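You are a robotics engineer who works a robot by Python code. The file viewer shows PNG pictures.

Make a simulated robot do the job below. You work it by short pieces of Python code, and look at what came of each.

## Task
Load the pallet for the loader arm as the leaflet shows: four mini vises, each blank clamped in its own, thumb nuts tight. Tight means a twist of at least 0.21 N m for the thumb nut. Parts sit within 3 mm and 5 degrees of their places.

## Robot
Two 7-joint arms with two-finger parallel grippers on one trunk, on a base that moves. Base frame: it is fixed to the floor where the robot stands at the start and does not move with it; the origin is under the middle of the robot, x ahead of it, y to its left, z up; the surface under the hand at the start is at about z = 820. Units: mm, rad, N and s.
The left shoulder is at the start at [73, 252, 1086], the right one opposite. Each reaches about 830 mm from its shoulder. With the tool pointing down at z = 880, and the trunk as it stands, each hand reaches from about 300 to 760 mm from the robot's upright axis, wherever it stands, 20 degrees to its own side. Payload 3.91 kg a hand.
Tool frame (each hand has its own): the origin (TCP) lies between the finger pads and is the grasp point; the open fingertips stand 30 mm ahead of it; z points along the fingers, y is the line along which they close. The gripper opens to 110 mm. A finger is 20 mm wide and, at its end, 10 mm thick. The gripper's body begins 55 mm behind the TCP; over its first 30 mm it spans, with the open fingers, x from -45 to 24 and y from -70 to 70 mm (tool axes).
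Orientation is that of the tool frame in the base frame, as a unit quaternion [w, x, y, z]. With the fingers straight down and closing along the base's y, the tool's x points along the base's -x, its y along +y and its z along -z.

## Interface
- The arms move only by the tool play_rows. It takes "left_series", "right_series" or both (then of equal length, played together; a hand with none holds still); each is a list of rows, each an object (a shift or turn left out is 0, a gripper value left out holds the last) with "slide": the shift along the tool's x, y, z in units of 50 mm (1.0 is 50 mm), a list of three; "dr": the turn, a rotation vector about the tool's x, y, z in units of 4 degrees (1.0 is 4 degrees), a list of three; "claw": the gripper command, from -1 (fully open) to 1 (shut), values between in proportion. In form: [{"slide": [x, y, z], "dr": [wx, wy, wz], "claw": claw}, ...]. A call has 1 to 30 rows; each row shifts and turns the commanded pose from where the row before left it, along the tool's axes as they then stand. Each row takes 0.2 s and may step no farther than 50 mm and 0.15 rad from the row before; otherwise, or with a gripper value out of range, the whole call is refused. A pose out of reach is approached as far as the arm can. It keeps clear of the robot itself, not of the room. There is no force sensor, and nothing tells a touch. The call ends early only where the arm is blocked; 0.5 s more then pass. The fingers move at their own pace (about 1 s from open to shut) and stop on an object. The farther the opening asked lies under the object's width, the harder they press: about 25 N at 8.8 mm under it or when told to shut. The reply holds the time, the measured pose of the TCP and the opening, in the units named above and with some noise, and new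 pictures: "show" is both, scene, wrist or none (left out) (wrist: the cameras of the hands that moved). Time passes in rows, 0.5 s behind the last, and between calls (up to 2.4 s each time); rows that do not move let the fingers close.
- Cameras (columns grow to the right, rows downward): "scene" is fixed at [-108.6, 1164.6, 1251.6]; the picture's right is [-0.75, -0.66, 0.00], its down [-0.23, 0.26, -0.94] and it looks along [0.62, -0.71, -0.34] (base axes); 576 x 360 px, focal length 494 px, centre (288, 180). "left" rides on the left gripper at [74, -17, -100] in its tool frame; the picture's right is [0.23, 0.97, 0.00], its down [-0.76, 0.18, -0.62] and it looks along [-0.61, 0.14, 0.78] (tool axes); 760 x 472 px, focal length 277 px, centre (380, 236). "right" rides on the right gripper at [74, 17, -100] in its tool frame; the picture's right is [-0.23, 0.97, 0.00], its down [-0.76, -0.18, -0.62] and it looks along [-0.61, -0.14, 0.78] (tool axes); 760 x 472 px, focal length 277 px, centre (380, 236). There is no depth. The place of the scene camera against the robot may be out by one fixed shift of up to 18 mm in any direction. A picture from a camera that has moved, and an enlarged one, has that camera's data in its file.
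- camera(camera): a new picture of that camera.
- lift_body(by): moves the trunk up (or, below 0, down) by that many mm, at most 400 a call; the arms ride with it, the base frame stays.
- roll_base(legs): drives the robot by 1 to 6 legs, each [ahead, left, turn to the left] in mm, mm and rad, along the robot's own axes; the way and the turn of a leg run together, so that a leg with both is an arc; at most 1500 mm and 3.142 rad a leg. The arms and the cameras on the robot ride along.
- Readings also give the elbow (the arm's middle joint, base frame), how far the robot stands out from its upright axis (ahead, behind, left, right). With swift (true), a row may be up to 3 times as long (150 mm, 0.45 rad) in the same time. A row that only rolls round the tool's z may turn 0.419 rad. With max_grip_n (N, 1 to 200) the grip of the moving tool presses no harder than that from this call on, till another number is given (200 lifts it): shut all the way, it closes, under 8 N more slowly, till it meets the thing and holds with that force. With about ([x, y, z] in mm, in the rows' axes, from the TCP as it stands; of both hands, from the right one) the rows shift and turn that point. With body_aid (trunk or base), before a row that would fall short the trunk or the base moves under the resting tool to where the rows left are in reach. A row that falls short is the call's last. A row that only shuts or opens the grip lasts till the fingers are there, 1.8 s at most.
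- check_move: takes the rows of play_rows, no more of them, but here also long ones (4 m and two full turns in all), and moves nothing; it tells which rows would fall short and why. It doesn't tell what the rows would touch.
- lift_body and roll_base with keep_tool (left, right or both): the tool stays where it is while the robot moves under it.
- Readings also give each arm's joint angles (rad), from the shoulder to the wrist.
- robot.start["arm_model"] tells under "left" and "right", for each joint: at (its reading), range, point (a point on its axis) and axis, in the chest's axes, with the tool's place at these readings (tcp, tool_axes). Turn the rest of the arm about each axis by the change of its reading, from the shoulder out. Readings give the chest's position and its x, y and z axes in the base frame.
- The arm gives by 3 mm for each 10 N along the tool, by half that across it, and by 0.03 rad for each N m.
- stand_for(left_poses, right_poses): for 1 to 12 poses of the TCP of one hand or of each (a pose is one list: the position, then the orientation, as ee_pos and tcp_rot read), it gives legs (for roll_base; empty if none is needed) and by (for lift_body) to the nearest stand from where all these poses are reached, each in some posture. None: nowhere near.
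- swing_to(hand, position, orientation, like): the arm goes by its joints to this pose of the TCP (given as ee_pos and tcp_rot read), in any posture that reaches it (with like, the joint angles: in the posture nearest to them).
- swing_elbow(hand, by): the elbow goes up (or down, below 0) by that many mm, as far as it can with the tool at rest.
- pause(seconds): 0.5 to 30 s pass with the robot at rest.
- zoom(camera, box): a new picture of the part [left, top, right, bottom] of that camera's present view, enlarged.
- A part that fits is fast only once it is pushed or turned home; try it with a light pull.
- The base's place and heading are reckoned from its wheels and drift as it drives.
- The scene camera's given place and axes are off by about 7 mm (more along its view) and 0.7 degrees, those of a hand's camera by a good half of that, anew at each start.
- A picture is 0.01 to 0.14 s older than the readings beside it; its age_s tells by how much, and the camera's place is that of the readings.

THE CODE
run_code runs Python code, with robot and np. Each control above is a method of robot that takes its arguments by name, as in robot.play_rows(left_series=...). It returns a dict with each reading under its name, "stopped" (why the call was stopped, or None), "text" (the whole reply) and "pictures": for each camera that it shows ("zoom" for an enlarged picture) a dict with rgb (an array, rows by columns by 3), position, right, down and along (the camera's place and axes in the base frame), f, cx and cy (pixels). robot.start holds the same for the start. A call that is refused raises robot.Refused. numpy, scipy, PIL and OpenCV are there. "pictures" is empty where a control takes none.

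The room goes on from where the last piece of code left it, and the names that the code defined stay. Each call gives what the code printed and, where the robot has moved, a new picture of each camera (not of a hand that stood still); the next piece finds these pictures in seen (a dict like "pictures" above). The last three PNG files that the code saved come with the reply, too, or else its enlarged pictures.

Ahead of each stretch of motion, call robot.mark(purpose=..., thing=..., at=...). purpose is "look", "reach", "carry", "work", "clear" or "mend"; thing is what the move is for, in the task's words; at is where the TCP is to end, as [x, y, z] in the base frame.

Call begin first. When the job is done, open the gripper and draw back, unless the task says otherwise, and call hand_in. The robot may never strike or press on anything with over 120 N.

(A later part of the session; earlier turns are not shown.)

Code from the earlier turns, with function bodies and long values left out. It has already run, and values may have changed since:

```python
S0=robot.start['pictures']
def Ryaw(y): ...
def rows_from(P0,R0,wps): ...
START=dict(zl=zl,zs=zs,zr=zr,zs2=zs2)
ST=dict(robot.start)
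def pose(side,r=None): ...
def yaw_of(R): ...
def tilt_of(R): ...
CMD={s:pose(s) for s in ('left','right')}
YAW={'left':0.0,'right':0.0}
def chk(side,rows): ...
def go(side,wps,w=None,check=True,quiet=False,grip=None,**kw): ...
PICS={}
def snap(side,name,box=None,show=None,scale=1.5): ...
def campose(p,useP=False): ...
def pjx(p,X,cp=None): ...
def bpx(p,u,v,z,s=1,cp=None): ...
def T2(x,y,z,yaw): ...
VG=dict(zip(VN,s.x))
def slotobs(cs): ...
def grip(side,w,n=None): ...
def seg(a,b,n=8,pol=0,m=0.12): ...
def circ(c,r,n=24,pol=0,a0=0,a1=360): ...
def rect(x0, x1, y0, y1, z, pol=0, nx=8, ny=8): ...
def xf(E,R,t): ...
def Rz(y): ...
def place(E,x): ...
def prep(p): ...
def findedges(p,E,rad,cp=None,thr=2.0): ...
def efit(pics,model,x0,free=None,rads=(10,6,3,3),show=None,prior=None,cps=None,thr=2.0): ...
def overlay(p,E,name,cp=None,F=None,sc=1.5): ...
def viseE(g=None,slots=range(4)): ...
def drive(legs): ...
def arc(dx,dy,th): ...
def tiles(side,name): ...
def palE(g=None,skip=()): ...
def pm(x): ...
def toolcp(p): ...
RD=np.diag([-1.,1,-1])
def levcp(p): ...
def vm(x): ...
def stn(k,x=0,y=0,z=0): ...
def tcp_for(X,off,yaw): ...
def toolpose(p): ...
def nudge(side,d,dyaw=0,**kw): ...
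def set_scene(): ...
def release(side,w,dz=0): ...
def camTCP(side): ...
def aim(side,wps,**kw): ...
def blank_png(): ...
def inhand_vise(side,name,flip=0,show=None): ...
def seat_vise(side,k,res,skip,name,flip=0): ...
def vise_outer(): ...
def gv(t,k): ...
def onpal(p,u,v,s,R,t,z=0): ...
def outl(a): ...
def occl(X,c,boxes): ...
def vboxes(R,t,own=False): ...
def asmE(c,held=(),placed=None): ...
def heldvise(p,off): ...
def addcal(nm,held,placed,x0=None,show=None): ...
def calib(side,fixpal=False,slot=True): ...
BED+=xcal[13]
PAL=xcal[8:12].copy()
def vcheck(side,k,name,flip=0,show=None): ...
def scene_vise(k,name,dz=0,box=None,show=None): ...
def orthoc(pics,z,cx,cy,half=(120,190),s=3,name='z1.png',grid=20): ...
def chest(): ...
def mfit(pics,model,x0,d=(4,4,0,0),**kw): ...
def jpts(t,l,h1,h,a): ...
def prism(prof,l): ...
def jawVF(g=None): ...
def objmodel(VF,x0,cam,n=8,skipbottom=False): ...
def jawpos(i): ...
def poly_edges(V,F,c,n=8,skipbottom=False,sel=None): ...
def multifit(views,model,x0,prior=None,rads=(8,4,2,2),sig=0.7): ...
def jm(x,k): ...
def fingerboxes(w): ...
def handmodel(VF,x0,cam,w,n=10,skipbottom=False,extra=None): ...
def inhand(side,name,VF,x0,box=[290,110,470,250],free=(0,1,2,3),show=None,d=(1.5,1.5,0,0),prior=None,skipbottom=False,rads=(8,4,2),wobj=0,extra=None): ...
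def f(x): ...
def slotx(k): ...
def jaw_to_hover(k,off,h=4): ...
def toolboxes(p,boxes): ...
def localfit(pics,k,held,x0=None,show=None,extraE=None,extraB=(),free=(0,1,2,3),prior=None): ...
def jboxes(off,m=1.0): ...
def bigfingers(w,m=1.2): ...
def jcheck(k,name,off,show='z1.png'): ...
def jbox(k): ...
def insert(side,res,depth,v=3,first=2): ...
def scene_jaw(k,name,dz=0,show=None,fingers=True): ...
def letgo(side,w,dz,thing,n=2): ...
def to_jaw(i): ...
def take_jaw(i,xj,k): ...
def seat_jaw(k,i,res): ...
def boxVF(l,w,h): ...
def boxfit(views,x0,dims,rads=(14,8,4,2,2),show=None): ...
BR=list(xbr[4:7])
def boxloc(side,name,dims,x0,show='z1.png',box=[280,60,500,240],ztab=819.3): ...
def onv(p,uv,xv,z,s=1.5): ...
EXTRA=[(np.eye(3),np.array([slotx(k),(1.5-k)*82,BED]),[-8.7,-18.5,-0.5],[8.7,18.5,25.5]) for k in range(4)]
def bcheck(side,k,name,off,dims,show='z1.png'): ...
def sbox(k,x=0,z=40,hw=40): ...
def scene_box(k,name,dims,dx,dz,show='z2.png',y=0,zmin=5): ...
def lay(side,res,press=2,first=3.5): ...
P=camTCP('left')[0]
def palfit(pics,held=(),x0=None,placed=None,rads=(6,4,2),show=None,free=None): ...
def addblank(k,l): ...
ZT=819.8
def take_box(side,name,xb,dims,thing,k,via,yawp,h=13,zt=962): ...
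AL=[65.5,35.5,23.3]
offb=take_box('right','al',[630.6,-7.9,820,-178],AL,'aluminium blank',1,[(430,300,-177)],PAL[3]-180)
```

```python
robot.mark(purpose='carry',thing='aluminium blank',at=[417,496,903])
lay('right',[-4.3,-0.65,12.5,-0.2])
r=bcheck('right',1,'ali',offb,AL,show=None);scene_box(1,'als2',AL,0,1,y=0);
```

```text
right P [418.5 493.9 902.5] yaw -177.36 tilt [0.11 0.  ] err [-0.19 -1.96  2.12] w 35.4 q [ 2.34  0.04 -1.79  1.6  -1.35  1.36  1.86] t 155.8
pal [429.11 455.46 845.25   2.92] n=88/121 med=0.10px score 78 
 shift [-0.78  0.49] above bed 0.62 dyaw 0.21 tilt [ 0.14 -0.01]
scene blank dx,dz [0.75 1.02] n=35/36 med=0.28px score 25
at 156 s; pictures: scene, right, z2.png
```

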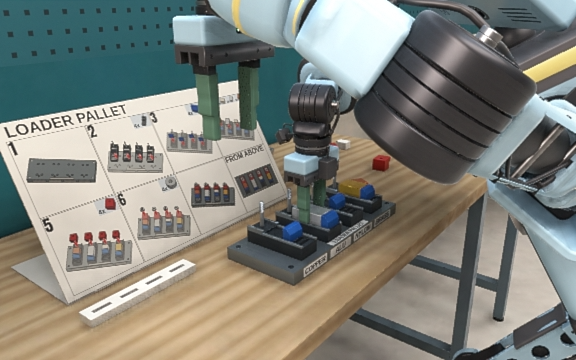

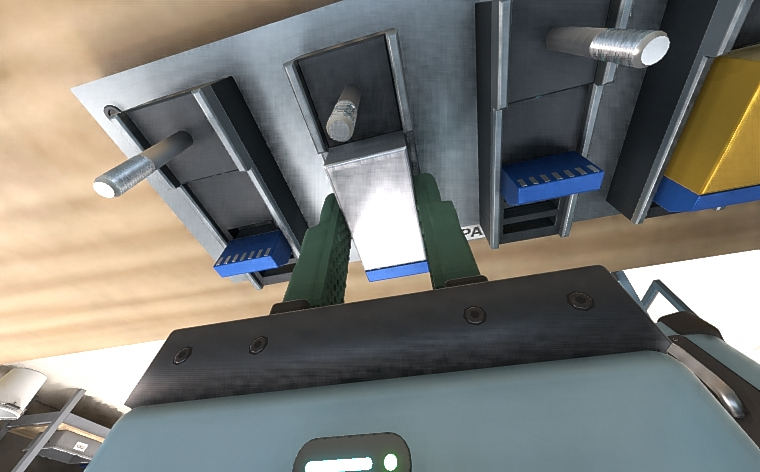

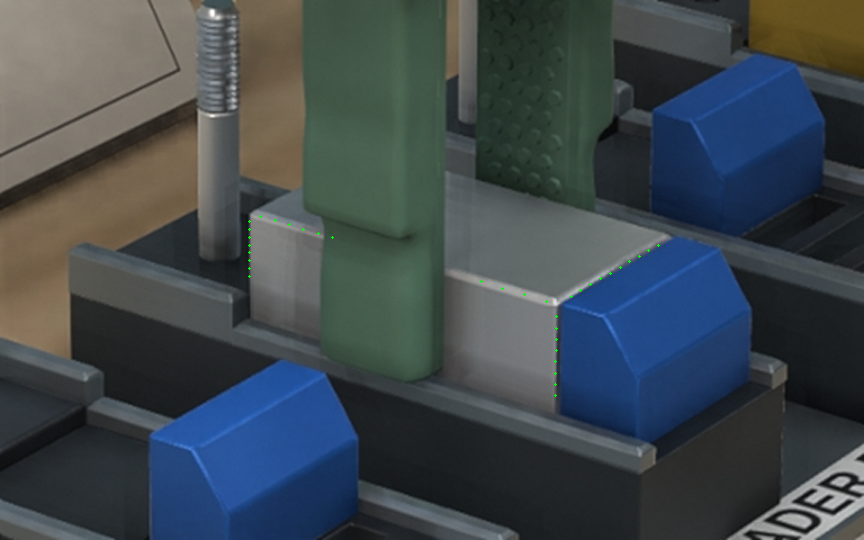

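```python
letgo('right',52,2,'aluminium blank');addblank(1,65.5)
snap('scene','nys',[322,130,386,170]);snap('scene','cus',[325,165,389,205])
xny=boxfit([PICS['C1t_01'],PICS['nys'],PICS['P1_01'],START['right_tiles'][3]][:3],[740,-79,819.8,-88],[29.5,35.5,23.3],show=0)
xcu=boxfit([PICS['P1_01'],PICS['brhf'],PICS['B1t_00'],PICS['PC1f']],[505.5,200,819.8,61.6],[41.5,35.5,23.3])
def reach_box(side,name,xb,yaw,dims,thing,via=(),zt=962,zh=905):
    robot.mark(purpose='reach',thing=thing,at=[float(xb[0]),float(xb[1]),ZT+37])
    P=camTCP(side)[0]
    ok=aim(side,[(P[0],P[1],zt,YAW[side])]+[(a,b,zt,c) for a,b,c in via]+[(xb[0],xb[1],zt-15,yaw),(xb[0],xb[1],zh,yaw)],w=54,wspan=(0.3,0.9),rad=[25]+[50]*len(via)+[30])
    if ok: return boxloc(side,name,dims,[xb[0],xb[1],ZT,yaw],ztab=ZT)
NY=[29.5,35.5,23.3];CU=[41.5,35.5,23.3]
xb=reach_box('right','ny1',xny,xny[3],NY,'nylon blank',via=[(440,300,-160)])
```

```text
right P [417.8 495.7 903.2] yaw -177.36 tilt [0.11 0.  ] err [-0.89 -0.16  0.82] w 52.4 q [ 2.34  0.04 -1.79  1.6  -1.34  1.36  1.86] t 156.5
[741.8  -80.31 820.32 -85.26  29.98  36.08  22.08] [ 0.09 -0.13  0.89 -0.08  0.13 -0.89  0.    0.    0.  ]
[504.7  201.28 820.39  61.47  41.21  35.68  22.98] [-0.45 -0.53 -0.61  0.05  1.12 -0.02  0.27 -0.41  0.43  0.13 -0.19  0.2 ]
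right P [741.7 -79.6 903.1] yaw -85.22 tilt [ 0.08 -0.08] err [-1.28 -1.41 -0.52] w 54.1 q [ 2.3   1.21 -1.81  1.19 -1.49  1.54 -1.29] t 160.8
[741.1  -78.1  820.59 -85.74] n=78/84 med=0.23px score 64 [742.   -79.58 903.24]
at 161 s; pictures: scene, right, z3.png, z1.png
```

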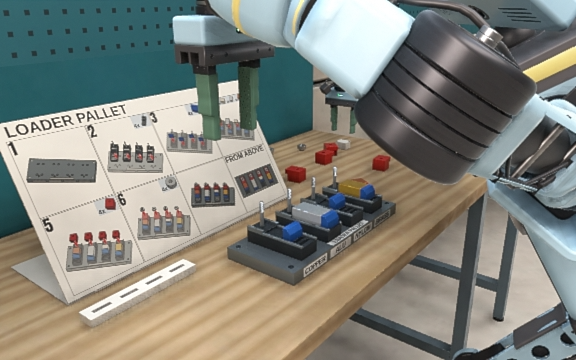

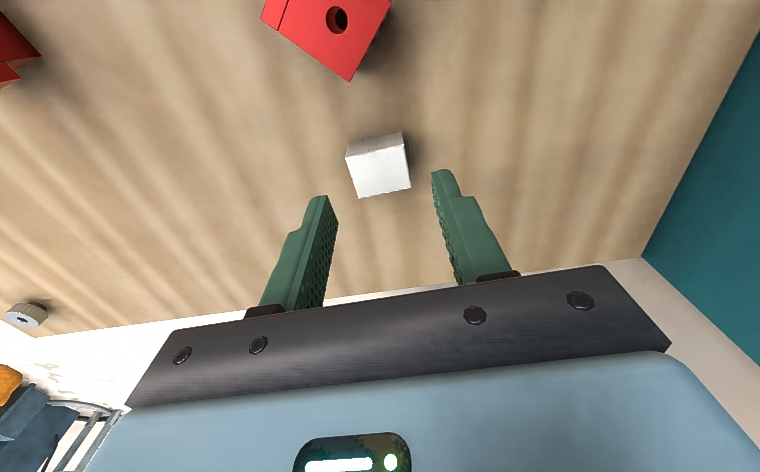

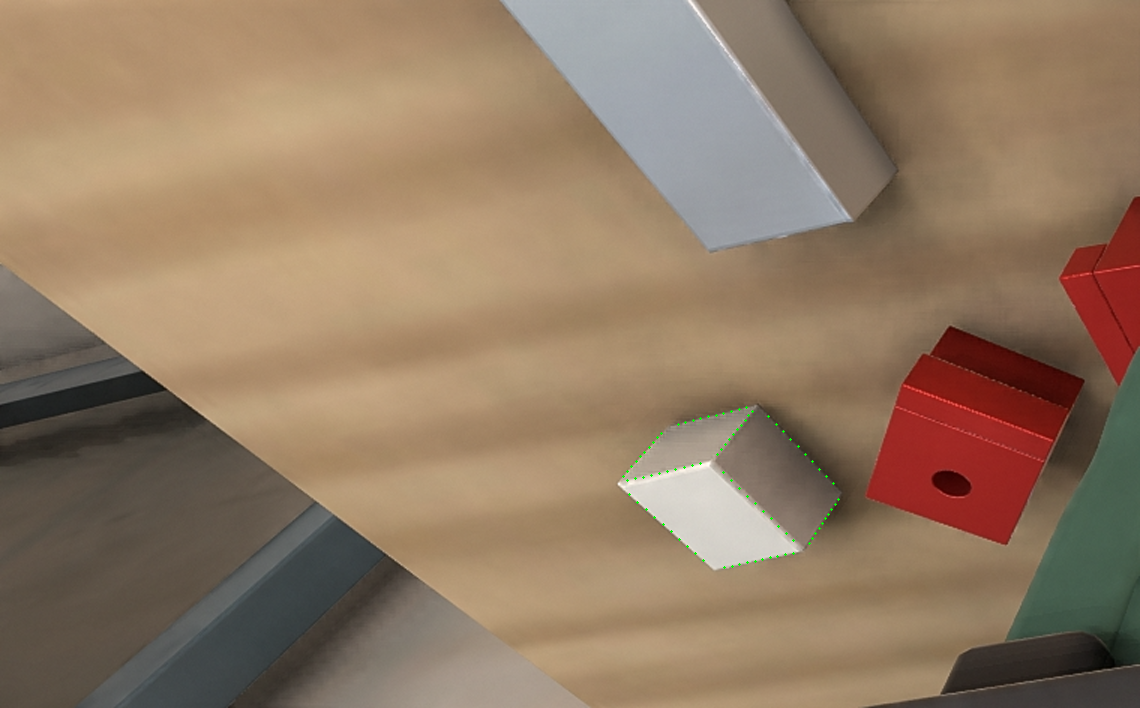

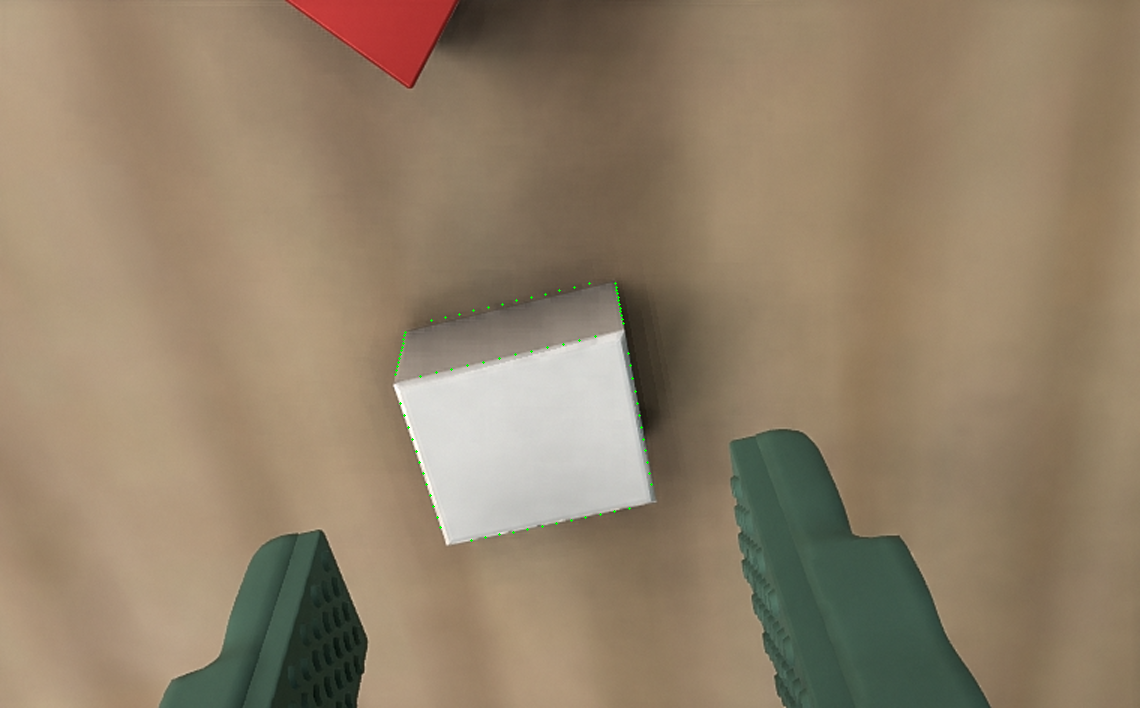

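```python
def take_box(side,name,xb,dims,thing,k,via,yawp,h=13,zt=962):
    robot.mark(purpose='reach',thing=thing,at=[float(xb[0]),float(xb[1]),ZT+38])
    aim(side,[(xb[0],xb[1],ZT+38.5,xb[3])],v=18)
    z0=ZT+0.3-(camTCP(side)[0][2]+pose(side)[0][2])/2
    x=inhand(side,name+'c',boxVF(*dims),[0,0,z0,0],box=[270,90,490,280],show='z1.png',d=(2,2,0,0),free=(0,1,3))
    if not(abs(x[0])<3.5 and abs(x[1])<4): print('off');return None
    grip(side,0)
    z0=(z0+ZT+0.3-(camTCP(side)[0][2]+pose(side)[0][2])/2)/2
    x1=inhand(side,name+'d',boxVF(*dims),[x[0],0,z0,0],box=[270,90,490,280],wobj=dims[1],show='z1.png',d=(1,0,0,0),free=(0,1,3))
    off=x1.copy();off[3]=np.clip(off[3],-0.3,0.3)
    yw=yawp-off[3];T=tcp_for(stn(k,slotx(k)+7.75+dims[0]/2+3.5,0,BED+h),off[:3],yw)
    robot.mark(purpose='carry',thing=thing,at=[float(T[0]-3.5),float(T[1]),float(T[2]-h)])
    P=camTCP(side)[0];w=[(P[0],P[1],zt-15,YAW[side])]+[(a,b,zt,c) for a,b,c in via]+[(T[0],T[1],zt,yw),(T[0],T[1],T[2]+12,yw),(*T,yw)]
    if not aim(side,w,rad=[40]+[50]*len(via)+[25,1]): return None
    return off
offb=take_box('right','ny',xb,NY,'nylon blank',2,[(445,280,-168)],PAL[3]-180,zt=966)
if offb is not None:
    res=bcheck('right',2,'nyh',offb,NY);scene_box(2,'nys1',NY,-res[0],res[2]+1,y=-res[1])
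```

```text
right P [741.6 -78.2 859.1] yaw -85.70 tilt [ 0.08 -0.08] err [-0.47 -1.49  0.42] w 54.1 q [ 2.21  1.2  -1.81  1.19 -1.48  1.44 -1.28] t 162.1
in hand [  0.5   -1.4  -39.89  -0.19] n=63/70 med=0.43px score 41
right P [741.7 -78.2 859.1] yaw -85.70 tilt [ 0.08 -0.08] err [-0.37 -1.49  0.42] w 35.0 q [ 2.21  1.2  -1.81  1.19 -1.48  1.44 -1.27] t 162.6
in hand [  0.84  -0.06 -39.89  -0.48] n=42/70 med=0.38px score 30
right P [442.7 415.2 917.4] yaw -176.79 tilt [0.34 0.12] err [-0.85 -1.16 -0.83] w 35.0 q [ 2.38  0.3  -1.78  1.85 -1.36  1.38  1.85] t 166.8
pal [427.83 455.01 843.83   2.9 ] n=143/145 med=0.18px score 129 
 shift [-2.94 -0.33] above bed 11.43 dyaw -0.02 tilt [0.33 0.07]
scene blank dx,dz [ 2.53 11.89] n=29/42 med=0.43px score 19
at 167 s; pictures: scene, right, z1.png, z2.png
```

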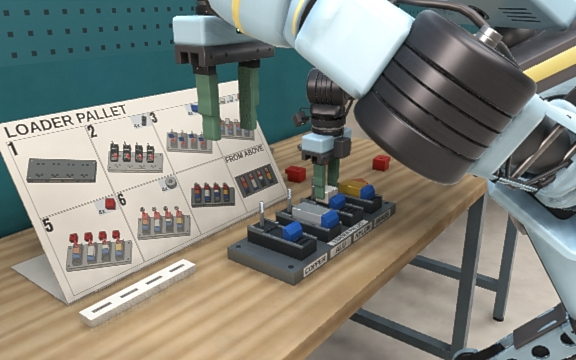

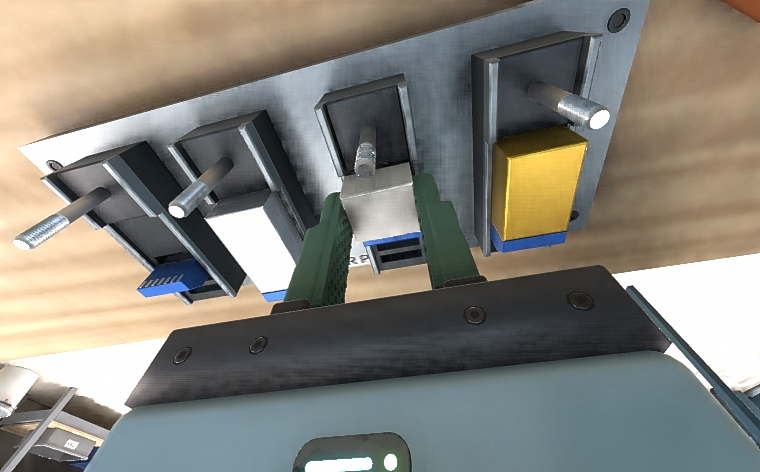

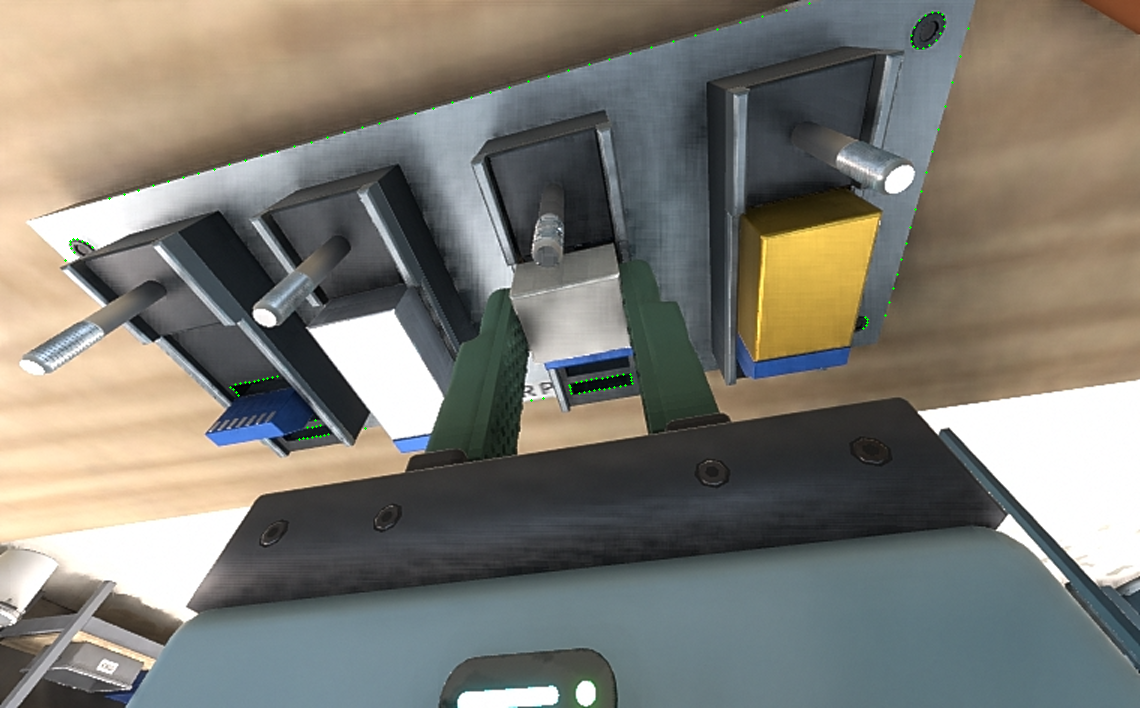

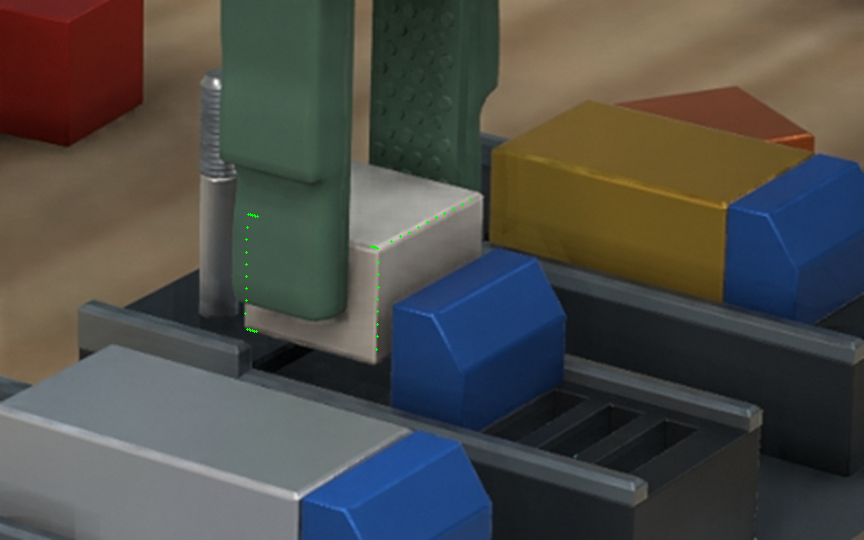

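```python
robot.mark(purpose='carry',thing='nylon blank',at=[440,415,907])
lay('right',[-2.9,-0.35,11.3,0],first=3)
r=bcheck('right',2,'nyi',offb,NY,show=None);scene_box(2,'nys2',NY,0,1,y=0);
```

```text
right P [439.3 414.4 908.8] yaw -176.79 tilt [0.34 0.12] err [-1.35 -1.61  3.87] w 35.0 q [ 2.36  0.29 -1.79  1.86 -1.39  1.36  1.87] t 168.2
pal [428.77 454.9  843.99   2.83] n=113/119 med=0.18px score 98 
 shift [-0.05  0.43] above bed 0.85 dyaw -0.01 tilt [0.28 0.08]
scene blank dx,dz [-0.6   1.22] n=22/36 med=0.12px score 19
at 168 s; pictures: scene, right, z2.png
```

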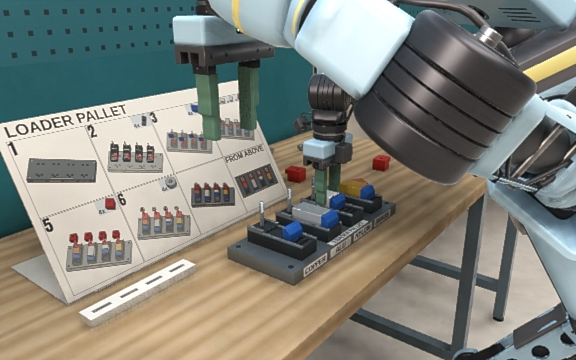

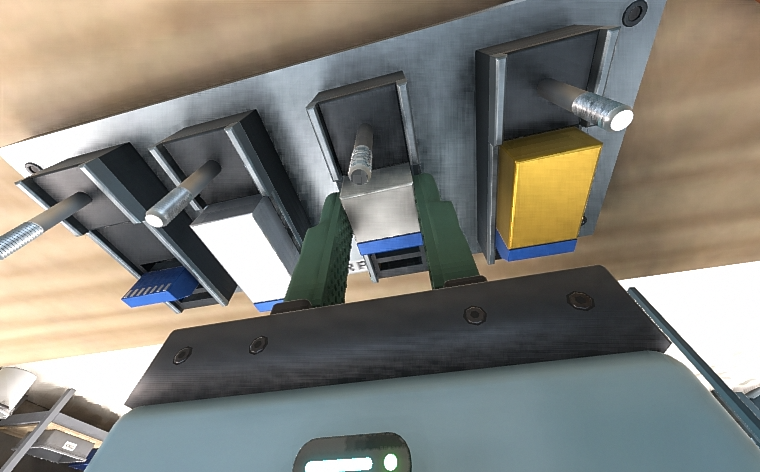

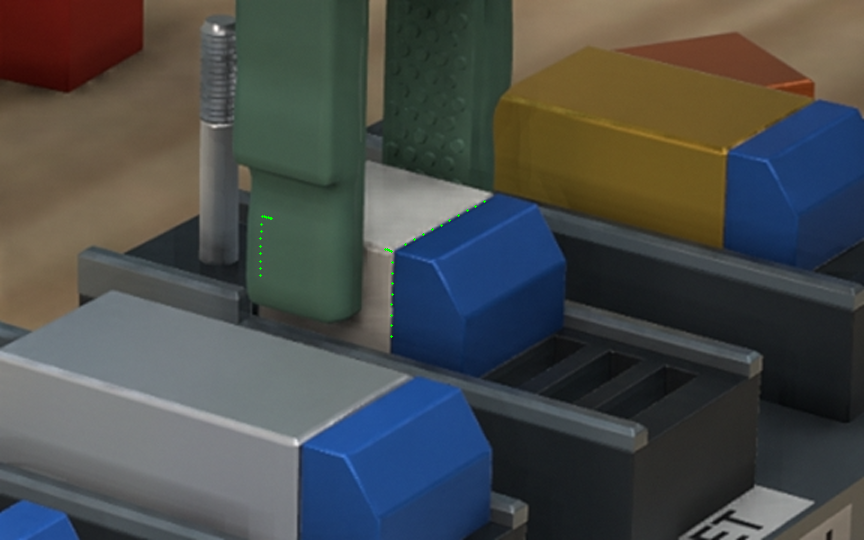

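```python
letgo('right',52,3,'nylon blank');addblank(2,29.5)
xb=reach_box('right','cu1',xcu,xcu[3]-180,CU,'copper blank',via=[],zt=960)
if xb is not None and np.linalg.norm(xb[:2]-xcu[:2])<4:
    offb=take_box('right','cu',xb,CU,'copper blank',0,[(432,345,-172)],PAL[3]-180,zt=966)
    if offb is not None:
        res=bcheck('right',0,'cuh',offb,CU);scene_box(0,'cus1',CU,-res[0],res[2]+1,y=-res[1])
```

```text
right P [438.  414.8 909.4] yaw -176.79 tilt [0.23 0.01] err [-2.65 -1.21  1.47] w 52.1 q [ 2.37  0.29 -1.79  1.86 -1.38  1.36  1.87] t 168.9
right P [507.8 202.4 905.2] yaw -118.25 tilt [-0.14 -0.22] err [ 1.78 -0.17  2.86] w 53.9 q [ 2.34  0.99 -1.78  2.2  -1.49  1.48  0.52] t 171.8
[ 504.32  201.46  820.86 -118.24] n=85/84 med=0.33px score 62 [506.92 201.94 905.13]
right P [502.3 199.5 857.4] yaw -118.25 tilt [-0.14 -0.22] err [-1.12 -2.59  1.88] w 53.9 q [ 2.24  0.99 -1.83  2.21 -1.61  1.41  0.54] t 173.1
in hand [ -1.85   0.91 -36.88  -0.05] n=60/70 med=0.32px score 49
right P [502.4 199.6 857.4] yaw -118.41 tilt [ 0.02 -0.26] err [-1.02 -2.49  1.88] w 35.6 q [ 2.24  0.99 -1.83  2.21 -1.61  1.41  0.54] t 173.6
in hand [ -1.69   0.15 -36.87  -0.06] n=51/70 med=0.38px score 39
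right P [425.3 579.  918.6] yaw -176.79 tilt [ 0.12 -0.11] err [-1.66 -1.27  2.21] w 35.6 q [ 2.28 -0.21 -1.71  1.16 -1.35  1.48  1.69] t 177.2
pal [429.01 455.3  844.65   2.85] n=81/118 med=0.15px score 72 
 shift [-1.51 -1.35] above bed 14.85 dyaw -0.24 tilt [ 0.22 -0.11]
scene blank dx,dz [ 1.65 14.47] n=39/42 med=0.43px score 26
at 177 s; pictures: scene, right, z1.png, z2.png
```

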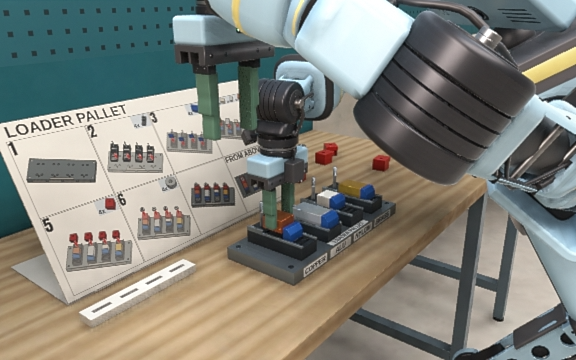

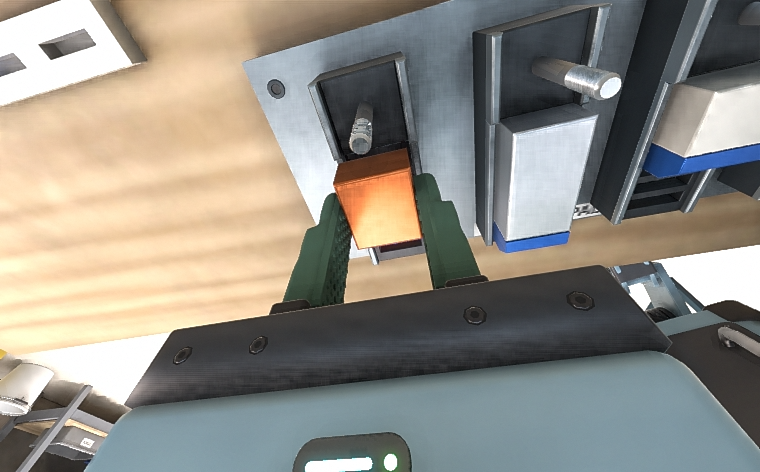

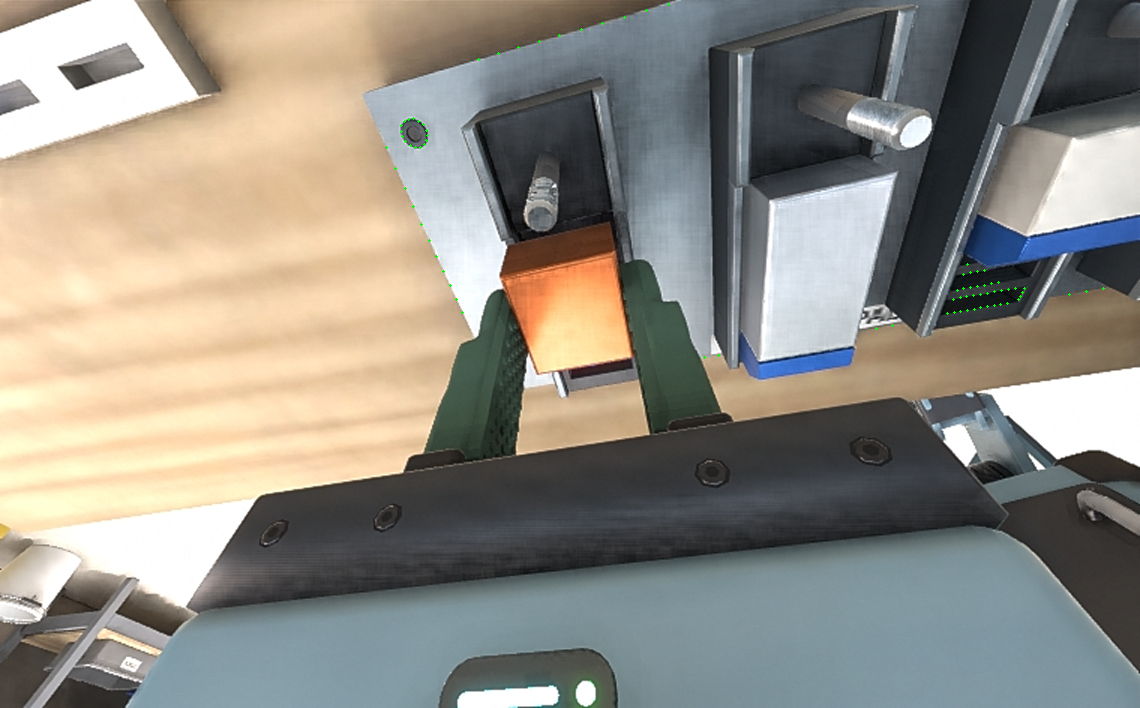

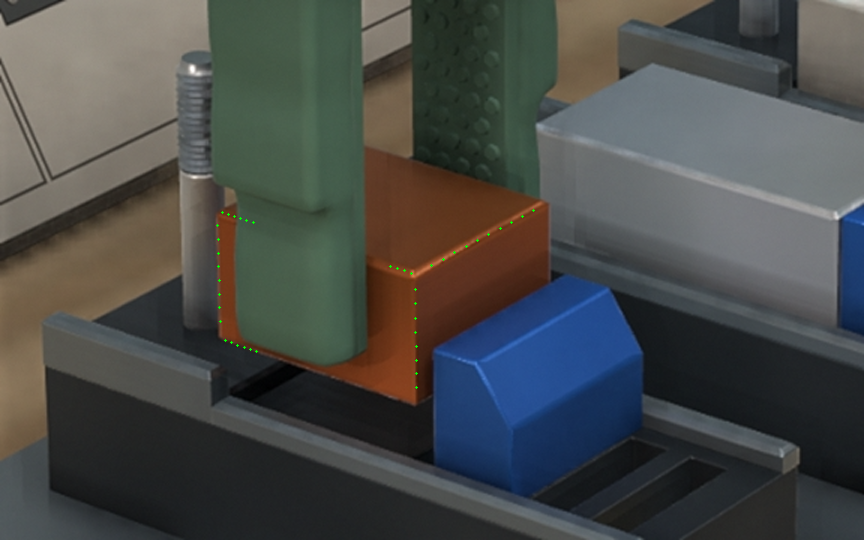

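```python
robot.mark(purpose='carry',thing='copper blank',at=[424,578,904])
lay('right',[-1.55,-1.1,14,-0.1],first=3)
r=bcheck('right',0,'cui',offb,CU,show=None);scene_box(0,'cus2',CU,0,1,y=0)
RG=[19.5,16.,35.5,32.,7.5,20.,4.6]  # front, back, width, height, nose length, nose underside, hole r
def redparts(g):
    xf_,xb_,w,h,n,hn,r=g
    prof=[(xb_,0),(-xf_,0),(-xf_,hn),(-xf_-n,hn),(-xf_-n,h),(xb_,h)]
    return prof
def redE(g,c,sel=None,n=10):
    xf_,xb_,w,h,nl,hn,r=g;prof=redparts(g);V=np.array([[x,s*w/2,z] for s in(1,-1) for x,z in prof])
    N=[(0,0,-1),(-1,0,0),(0,0,-1),(-1,0,0),(0,0,1),(1,0,0)]
    if sel is None:
        vis=lambda nn,P:np.dot(nn,c-P)/np.linalg.norm(c-P)
        vs=[vis(N[i],(V[i]+V[(i+1)%6]+V[6+i]+V[6+(i+1)%6])/4) for i in range(6)]
        ed=[]
        for i in range(6):
            j=(i+1)%6
            for o,sg in((0,1),(6,-1)): ed.append((o+i,o+j,vs[i],vis((0,sg,0),(V[o+i]+V[o+j])/2)))
            if i!=2: ed.append((i,6+i,vs[i],vs[i-1]))
        sel=[(a,b) for a,b,u,v in ed if (max(u,v)>0 and min(u,v)<=0) or min(u,v)>0.07]
        E=np.vstack([seg(V[a],V[b],n) for a,b in sel]+[circ([0,0,h],r,20,1)])
        I=np.eye(3);z=np.zeros(3);e=0.15
        keep=~occl(E[:,:3],c,[(I,z,[-xf_+e,-w/2+e,e],[xb_-e,w/2-e,h-e]),(I,z,[-xf_-nl+e,-w/2+e,hn+e],[0,w/2-e,h-e])])
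        return E[keep],(sel,keep)
    return np.vstack([seg(V[a],V[b],n) for a,b in sel[0]]+[circ([0,0,h],r,20,1)])[sel[1]]
def redfit(views,x0,g=None,show=0,rads=(14,8,4,2,2),fixg=False):
    g=list(RG if g is None else g)
    S=[redE(g,Rz(x0[3]).T@(campose(p)[0]-np.array(x0[:3])))[1] for p in views]
    m=lambda x,k:place(redE(x[4:],None,S[k]),x[:4])
    x,sh,cps=multifit(views,m,np.r_[x0,g],rads=rads,prior=lambda x:np.r_[(x[4:]-g)/(0.02 if fixg else 3),(x[2]-ZT)/0.7]);print(x,sh.ravel())
    if show is not None:
        for i,k in enumerate(np.atleast_1d(show)): overlay(views[k],m(x,k),'z%d.png'%(1+2*i),cps[k])
    return x
xr4=redfit([PICS['C1'],PICS['B1t_00'],PICS['sC'],PICS['A6t_21']],[661.7,241.7,ZT,-171.5],show=[0,2])
```

```text
right P [422.9 579.2 904.1] yaw -176.68 tilt [ 0.   -0.11] err [-2.51  0.03  3.71] w 35.6 q [ 2.26 -0.21 -1.73  1.17 -1.36  1.46  1.69] t 178.7
pal [426.95 455.02 845.32   2.83] n=80/117 med=0.12px score 72 
 shift [-0.56  0.01] above bed 1.27 dyaw -0.28 tilt [-0.02 -0.15]
scene blank dx,dz [0.68 0.44] n=33/36 med=0.28px score 24
[ 661.94  241.6   819.85 -171.28   18.04   16.34   35.73   31.36    9.71   19.84    4.75] [-0.05 -0.35 -0.1  -0.56 -0.02  0.27 -0.43  0.21 -0.83  1.04  0.16  0.62]
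at 179 s; pictures: scene, right, z2.png, z1.png, z3.png
```

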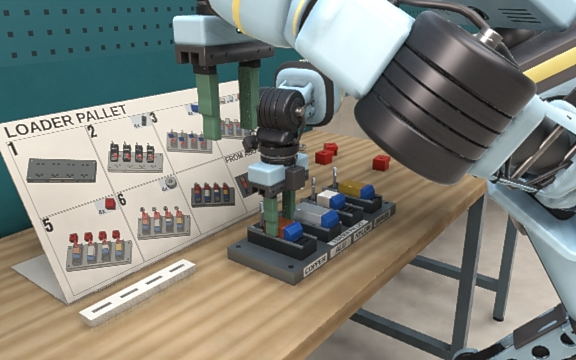

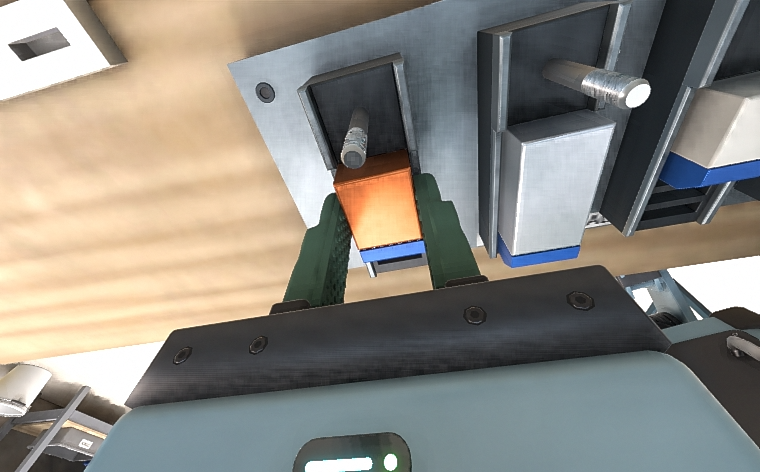

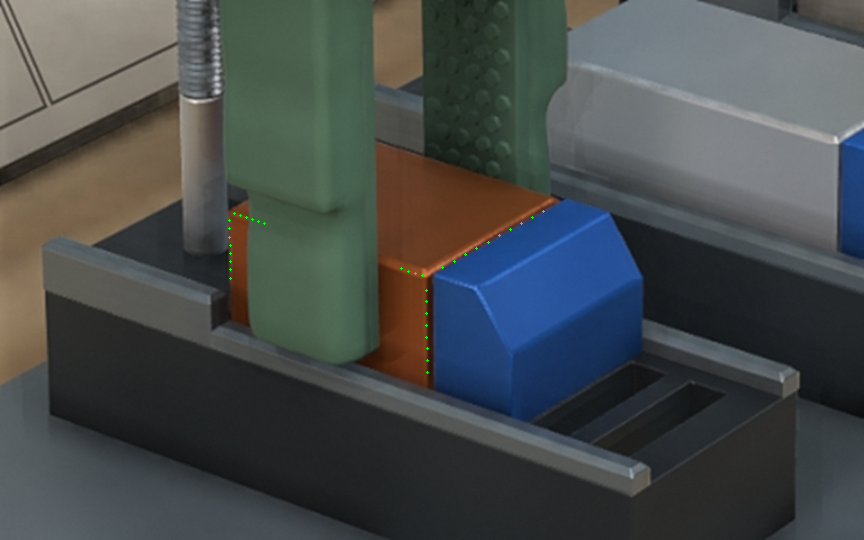

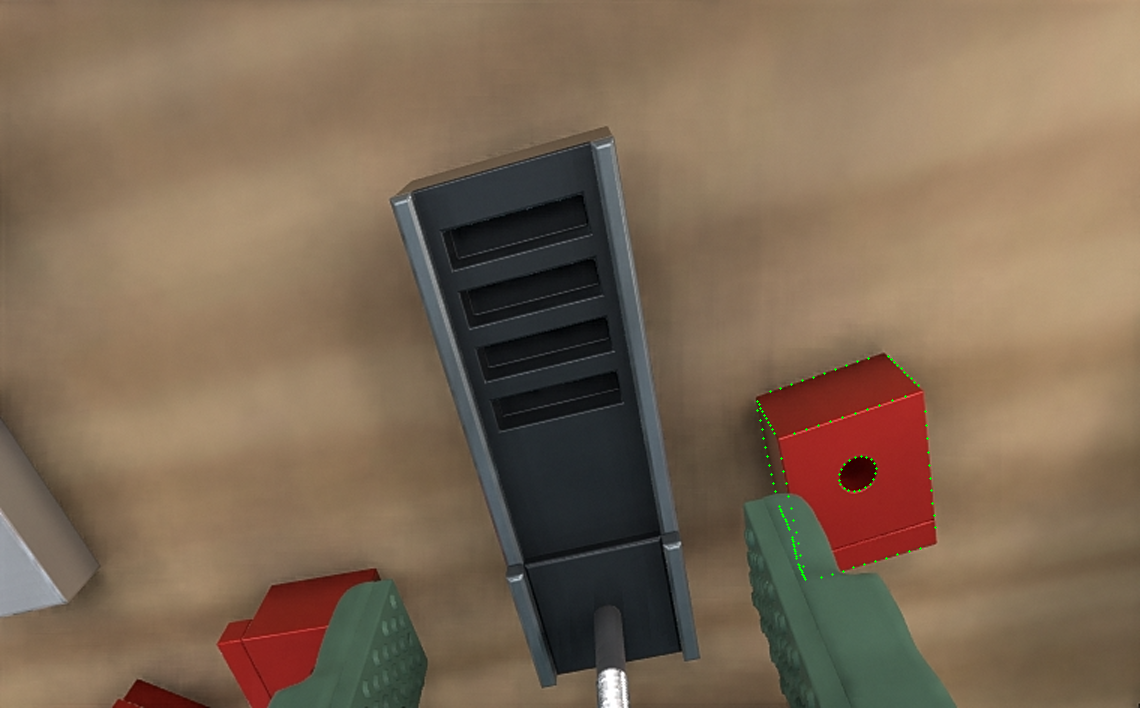

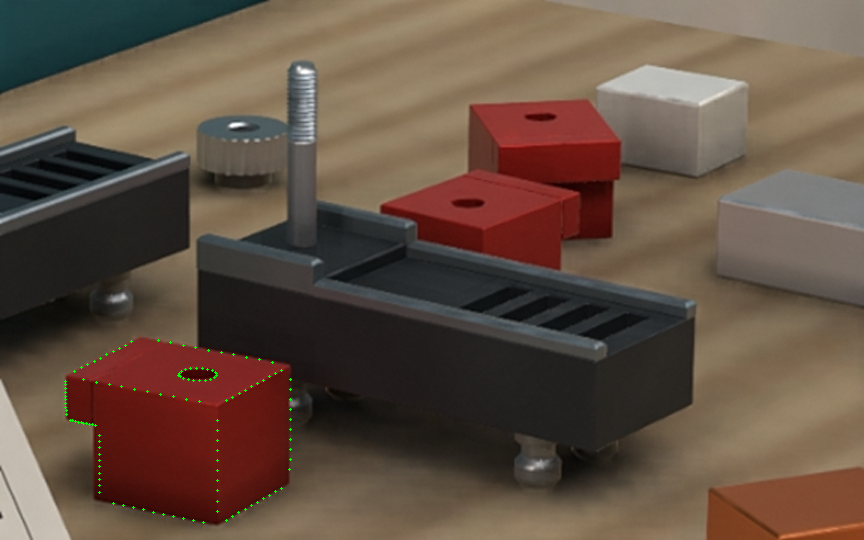

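```python
RG=list(xr4[4:]);RG[0]+=0.0
snap('scene','rs',[305,135,401,195])
xr1=redfit([PICS['C1t_00'],START['zr'] if False else PICS['P1_01'],PICS['rs']],[544.5,22.5,ZT,99],fixg=True,show=0)
xr2=redfit([PICS['C1t_01'],PICS['rs']],[736,-3,ZT,-41],fixg=True,show=None)
p=snap('right','tmp');
xr3=redfit([PICS['rs'],PICS['C1t_01']],[700,76,ZT,90],fixg=True,show=None)
print(bpx(PICS['C1t_01'],952,484,ZT+31.4,1.5),bpx(PICS['rs'],(333-305)*6,(151-135)*6,ZT+31.4))
im=PICS['rs'];E=np.vstack([place(redE(RG,Rz(x[3]).T@(campose(im)[0]-x[:3]))[0],x[:4]) for x in(xr1,xr2,xr3)]);overlay(im,E,'z2.png',sc=2)
for x,yw in((xr1,xr1[3]-180),(xr3,xr3[3]-180),(xr2,xr2[3]-180),(xr4,xr4[3])):
    rows=rows_from(*CMD['right'],[(np.array(P),Ryaw(y)) for P,y in [((423,578,965),-177),((440,330,965),-170),(((440+x[0])/2,(330+x[1])/2,965),(yw-170)/2),((x[0],x[1],950),yw),((x[0],x[1],860),yw),((x[0],x[1],990),yw),((480,330,990),-177),((468,580,990),-177),((468,580,912),-177)]])
    print(chk('right',rows))
```

```text
[543.27  25.34 820.67  99.82  18.05  16.35  35.73  31.35   9.71  19.85   4.73] [ 0.23 -0.23  0.31 -0.5  -0.16 -0.97  0.27  0.4  -0.2 ]
[733.4   -0.61 820.21 -42.41  18.05  16.35  35.72  31.37   9.71  19.84   4.74] [ 0.03 -0.03  0.22 -0.03  0.03 -0.63]
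[698.16  81.76 820.23  88.82  18.05  16.35  35.73  31.36   9.71  19.84   4.74] [ 0.16  0.29 -0.62 -0.16 -0.29  0.19]
[733.92  -0.95 851.2 ] [688.27  48.63 851.2 ]
every row is in reach
every row is in reach
every row is in reach
every row is in reach
at 179 s; pictures: scene, z1.png, z2.png
```

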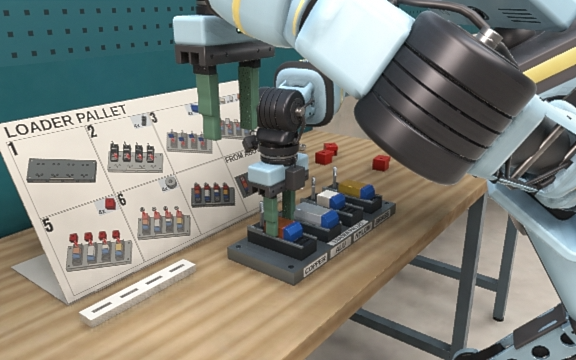

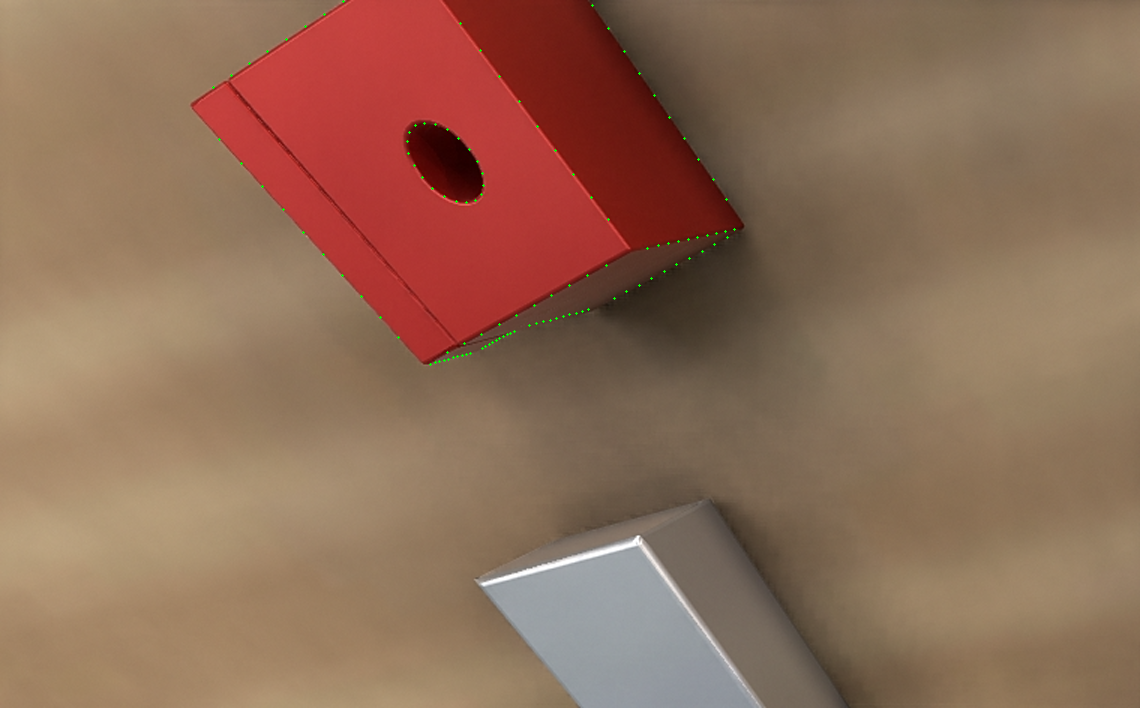

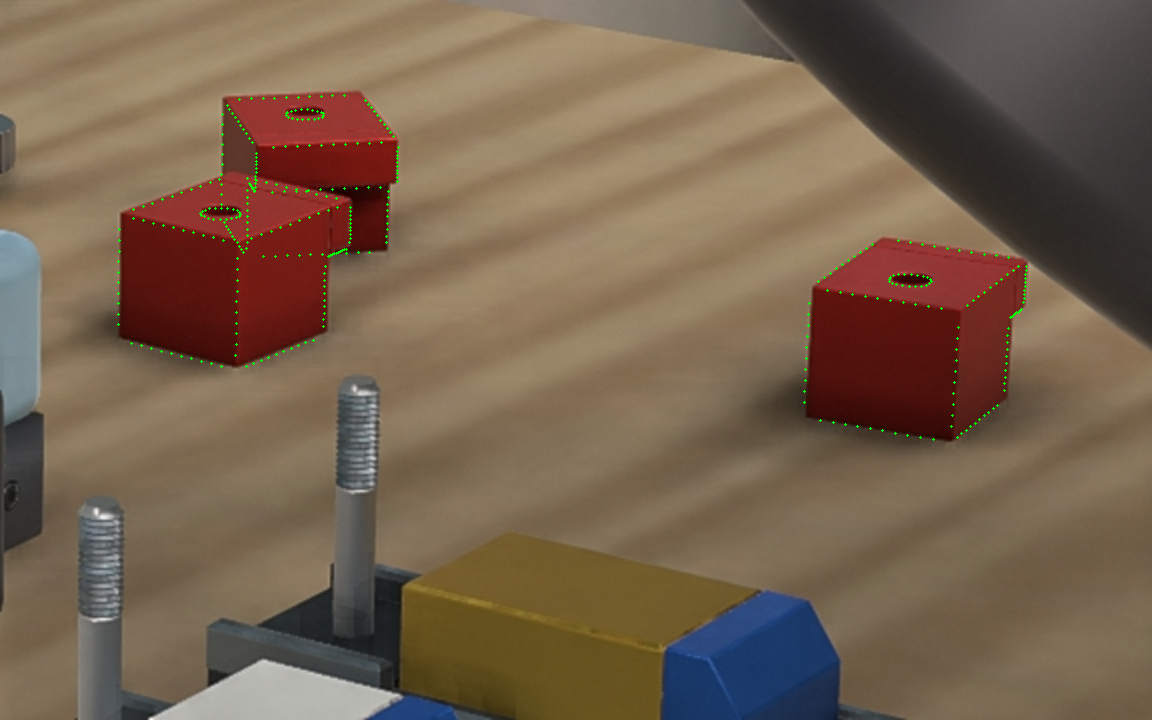

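```python
def redmodel(x0,cam,w=None):
    E=redE(RG,Rz(x0[3]).T@(cam-np.array(x0[:3])),n=12)[0]
    if w is not None:
        X=place(E,x0)[:,:3];m=occl(X,cam,fingerboxes(w))
        for dy in (-0.8,0.8):
            X2=X+[0,dy,0];m|=occl(X2,cam,fingerboxes(w))&~(np.abs(X2[:,1])>w/2+0.1)
        E=E[~m]
    return lambda x:place(E,x)
def red_inhand(name,x0,show=None,d=(2,2,0,0)):
    a=snap('right',name,[280,110,490,290]);cp=levcp(a)
    x,info=mfit([a],redmodel(x0,cp[0],max(a['w'],35.7)),x0,d=d,cps=[cp],rads=(8,4,2),show=show,prior=lambda x:np.array([(x[2]-x0[2])/0.3]));print('in hand',x,info);return x
def reach_red(name,xr,yaw,via,zt=965):
    robot.mark(purpose='reach',thing='red clamp',at=[float(xr[0]),float(xr[1]),ZT+41])
    P=camTCP('right')[0]
    ok=aim('right',[(P[0],P[1],zt,YAW['right'])]+[(a,b,zt,c) for a,b,c in via]+[(xr[0],xr[1],zt-15,yaw),(xr[0],xr[1],910,yaw)],w=54,wspan=(0.3,0.9),rad=[22]+[50]*len(via)+[30])
    if not ok: return
    p=snap('right',name,[280,60,500,240]);x0=np.array([xr[0],xr[1],ZT+0.3,xr[3]])
    x,info=mfit([p],redmodel(x0,campose(p)[0]),x0,d=(3,3,0,0),rads=(10,5,2),show='z1.png',prior=lambda x:np.array([(x[2]-ZT)/0.3]));print(x,info,camTCP('right')[0]);return x
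def take_red(name,xr,flip,k,via,yawp,zt=982):
    yaw=YAW['right']+((xr[3]-flip-YAW['right']+180)%360-180)
    c=T2(*xr)([-2,0,0])[0]
    aim('right',[(c[0],c[1],ZT+41.5,yaw)],v=18)
    z0=ZT+0.3-(camTCP('right')[0][2]+pose('right')[0][2])/2
    x=red_inhand(name+'c',[-2 if flip else 2,0,z0,flip],'z1.png')
    if not(abs(x[0])<5.5 and abs(x[1])<4): print('off');return None
    grip('right',0)
    off=red_inhand(name+'d',[x[0],0,x[2],flip],'z1.png',d=(1,0,0,0));off[3]=flip+np.clip(off[3]-flip,-0.4,0.4)
    yw=yawp-(off[3]-flip);T=tcp_for(stn(k,VG['xs'],0,BED+VG['zs']+5),off[:3],yw)
    robot.mark(purpose='carry',thing='red clamp',at=[float(T[0]),float(T[1]),float(T[2]-53)])
    P=camTCP('right')[0];w=[(P[0],P[1],zt-20,YAW['right'])]+[(a,b,zt,c) for a,b,c in via]+[(T[0],T[1],zt+3,yw),(*T,yw)]
    if not aim('right',w,rad=[45]+[50]*len(via)+[10]): return None
    return off
def rboxes(off,m=1.0): return [(Rz(off[3]),np.array(off[:3]),[-27.8-m,-17.9-m,-m],[16.4+m,17.9+m,31.4+m])]
def rcheck(k,name,off,show='z1.png'):
    f=snap('right',name+'f');held=toolboxes(f,rboxes(off)+bigfingers(f['w']))
    xp,info,E=palfit([f],held,show=show)
    Pt,Rt=toolpose(f);c=Rz(xp[3]).T@(Pt+Rt@RD@np.array(off[:3])-xp[:3])
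    d=np.array([VG['xs'],(1.5-k)*82,BED+4.5])-c;dy=(xp[3]-yaw_of(Rt)-off[3]+180)%360-180;dw=Rz(xp[3])@d
    print('pal',xp,info,'\n shift',dw[:2],'above seat %.2f dyaw %.2f'%(-d[2],dy),'tilt',tilt_of(Rt))
    return np.r_[dw[:2],-d[2],dy]
def scene_red(k,name,dz,y=0,dx=0,show='z2.png'):
    c=pjx(dict(S0['scene'],side='scene'),stn(k,40,0,BED+4.5+min(dz,30)+15))[0];p=snap('scene',name,[c[0]-40,c[1]-30,c[0]+40,c[1]+30])
    xf_,xb_,w,h,nl,hn,r=RG;y_=w/2
    E=np.vstack([seg([-xf_-nl,y_,hn],[-xf_-nl,y_,h],6),seg([-xf_-nl,-y_,hn],[-xf_-nl,-y_,h],6),seg([-xf_-nl,y_,h],[-xf_-nl,-y_,h],10),seg([-xf_-nl,y_,hn],[-xf_-nl,-y_,hn],10),seg([xb_,y_,6],[xb_,y_,h],10),seg([-xf_,y_,6],[-xf_,y_,hn],6)])
    x,info=mfit([p],lambda x:place(place(E,[x[0]+VG['xs'],(1.5-k)*82+y,BED+4.5+x[1],0]),PAL),[dx,dz],d=(1,1.5),rads=(6,3,2),show=show);print('scene red dx,dz',x,info)
    if dz>45:
        Es=np.vstack([seg(np.array([VG['xs'],(1.5-k)*82,BED+25])+s*4*np.array([0.79,0.61,0]),np.array([VG['xs'],(1.5-k)*82,BED+38])+s*4*np.array([0.79,0.61,0]),8) for s in(-1,1)])
        xs_,i2=efit([p],lambda x:place(xf(Es,np.eye(3),np.array([x[0],0,0])),PAL),[0.],rads=(6,3));print('  stud dx',xs_,i2)
    return x
letgo('right',52,3,'copper blank');addblank(0,41.5)
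xr=reach_red('r1a',xr1,xr1[3]-180,[(440,330,-150)])
if xr is not None and np.linalg.norm(xr[:2]-xr1[:2])<4:
    offr=take_red('r1',xr,180,0,[(480,300,-160)],PAL[3]-180)
    if offr is not None:
        res=rcheck(0,'r1h',offr);scene_red(0,'r1s',res[2],-res[1],-res[0])
```

```text
right P [423.4 578.4 904.9] yaw -176.68 tilt [ 0.   -0.11] err [-2.01 -0.77  1.51] w 51.7 q [ 2.26 -0.2  -1.73  1.17 -1.36  1.46  1.7 ] t 179.4
right P [545.2  27.  908.6] yaw -80.43 tilt [-0.15 -0.17] err [-2.03  0.09  1.56] w 54.0 q [ 2.23  1.51 -1.63  2.17 -1.54  1.62 -0.68] t 183.5
[543.3   25.   819.16  99.71] n=129/128 med=0.22px score 112 [544.63  26.39 906.85]
right P [545.3  23.9 861.9] yaw -79.93 tilt [-0.06 -0.25] err [-0.93  0.35  0.41] w 54.0 q [ 2.09  1.51 -1.67  2.16 -1.64  1.48 -0.7 ] t 184.5
in hand [ -2.37  -1.9  -42.33 179.59] n=105/104 med=0.39px score 82
right P [545.   23.9 862.1] yaw -79.93 tilt [ 0.01 -0.16] err [-1.23  0.35  0.61] w 36.2 q [ 2.09  1.51 -1.67  2.16 -1.64  1.48 -0.7 ] t 185.3
in hand [ -2.38   0.07 -42.43 179.95] n=101/104 med=0.31px score 82
right P [461.6 578.5 967.6] yaw -177.14 tilt [-0.23  0.22] err [-2.93 -1.4   1.46] w 36.2 q [ 2.31 -0.2  -1.63  1.02 -1.35  1.59  1.57] t 189.9
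pal [428.44 455.98 843.92   2.82] n=96/116 med=0.11px score 89 
 shift [2.57 1.68] above seat 53.35 dyaw 0.13 tilt [-0.14  0.21]
scene red dx,dz [-1.7  52.43] n=39/48 med=0.34px score 28
  stud dx [0.6] n=16/16 med=0.50px
at 190 s; pictures: scene, right, z1.png, z2.png
```

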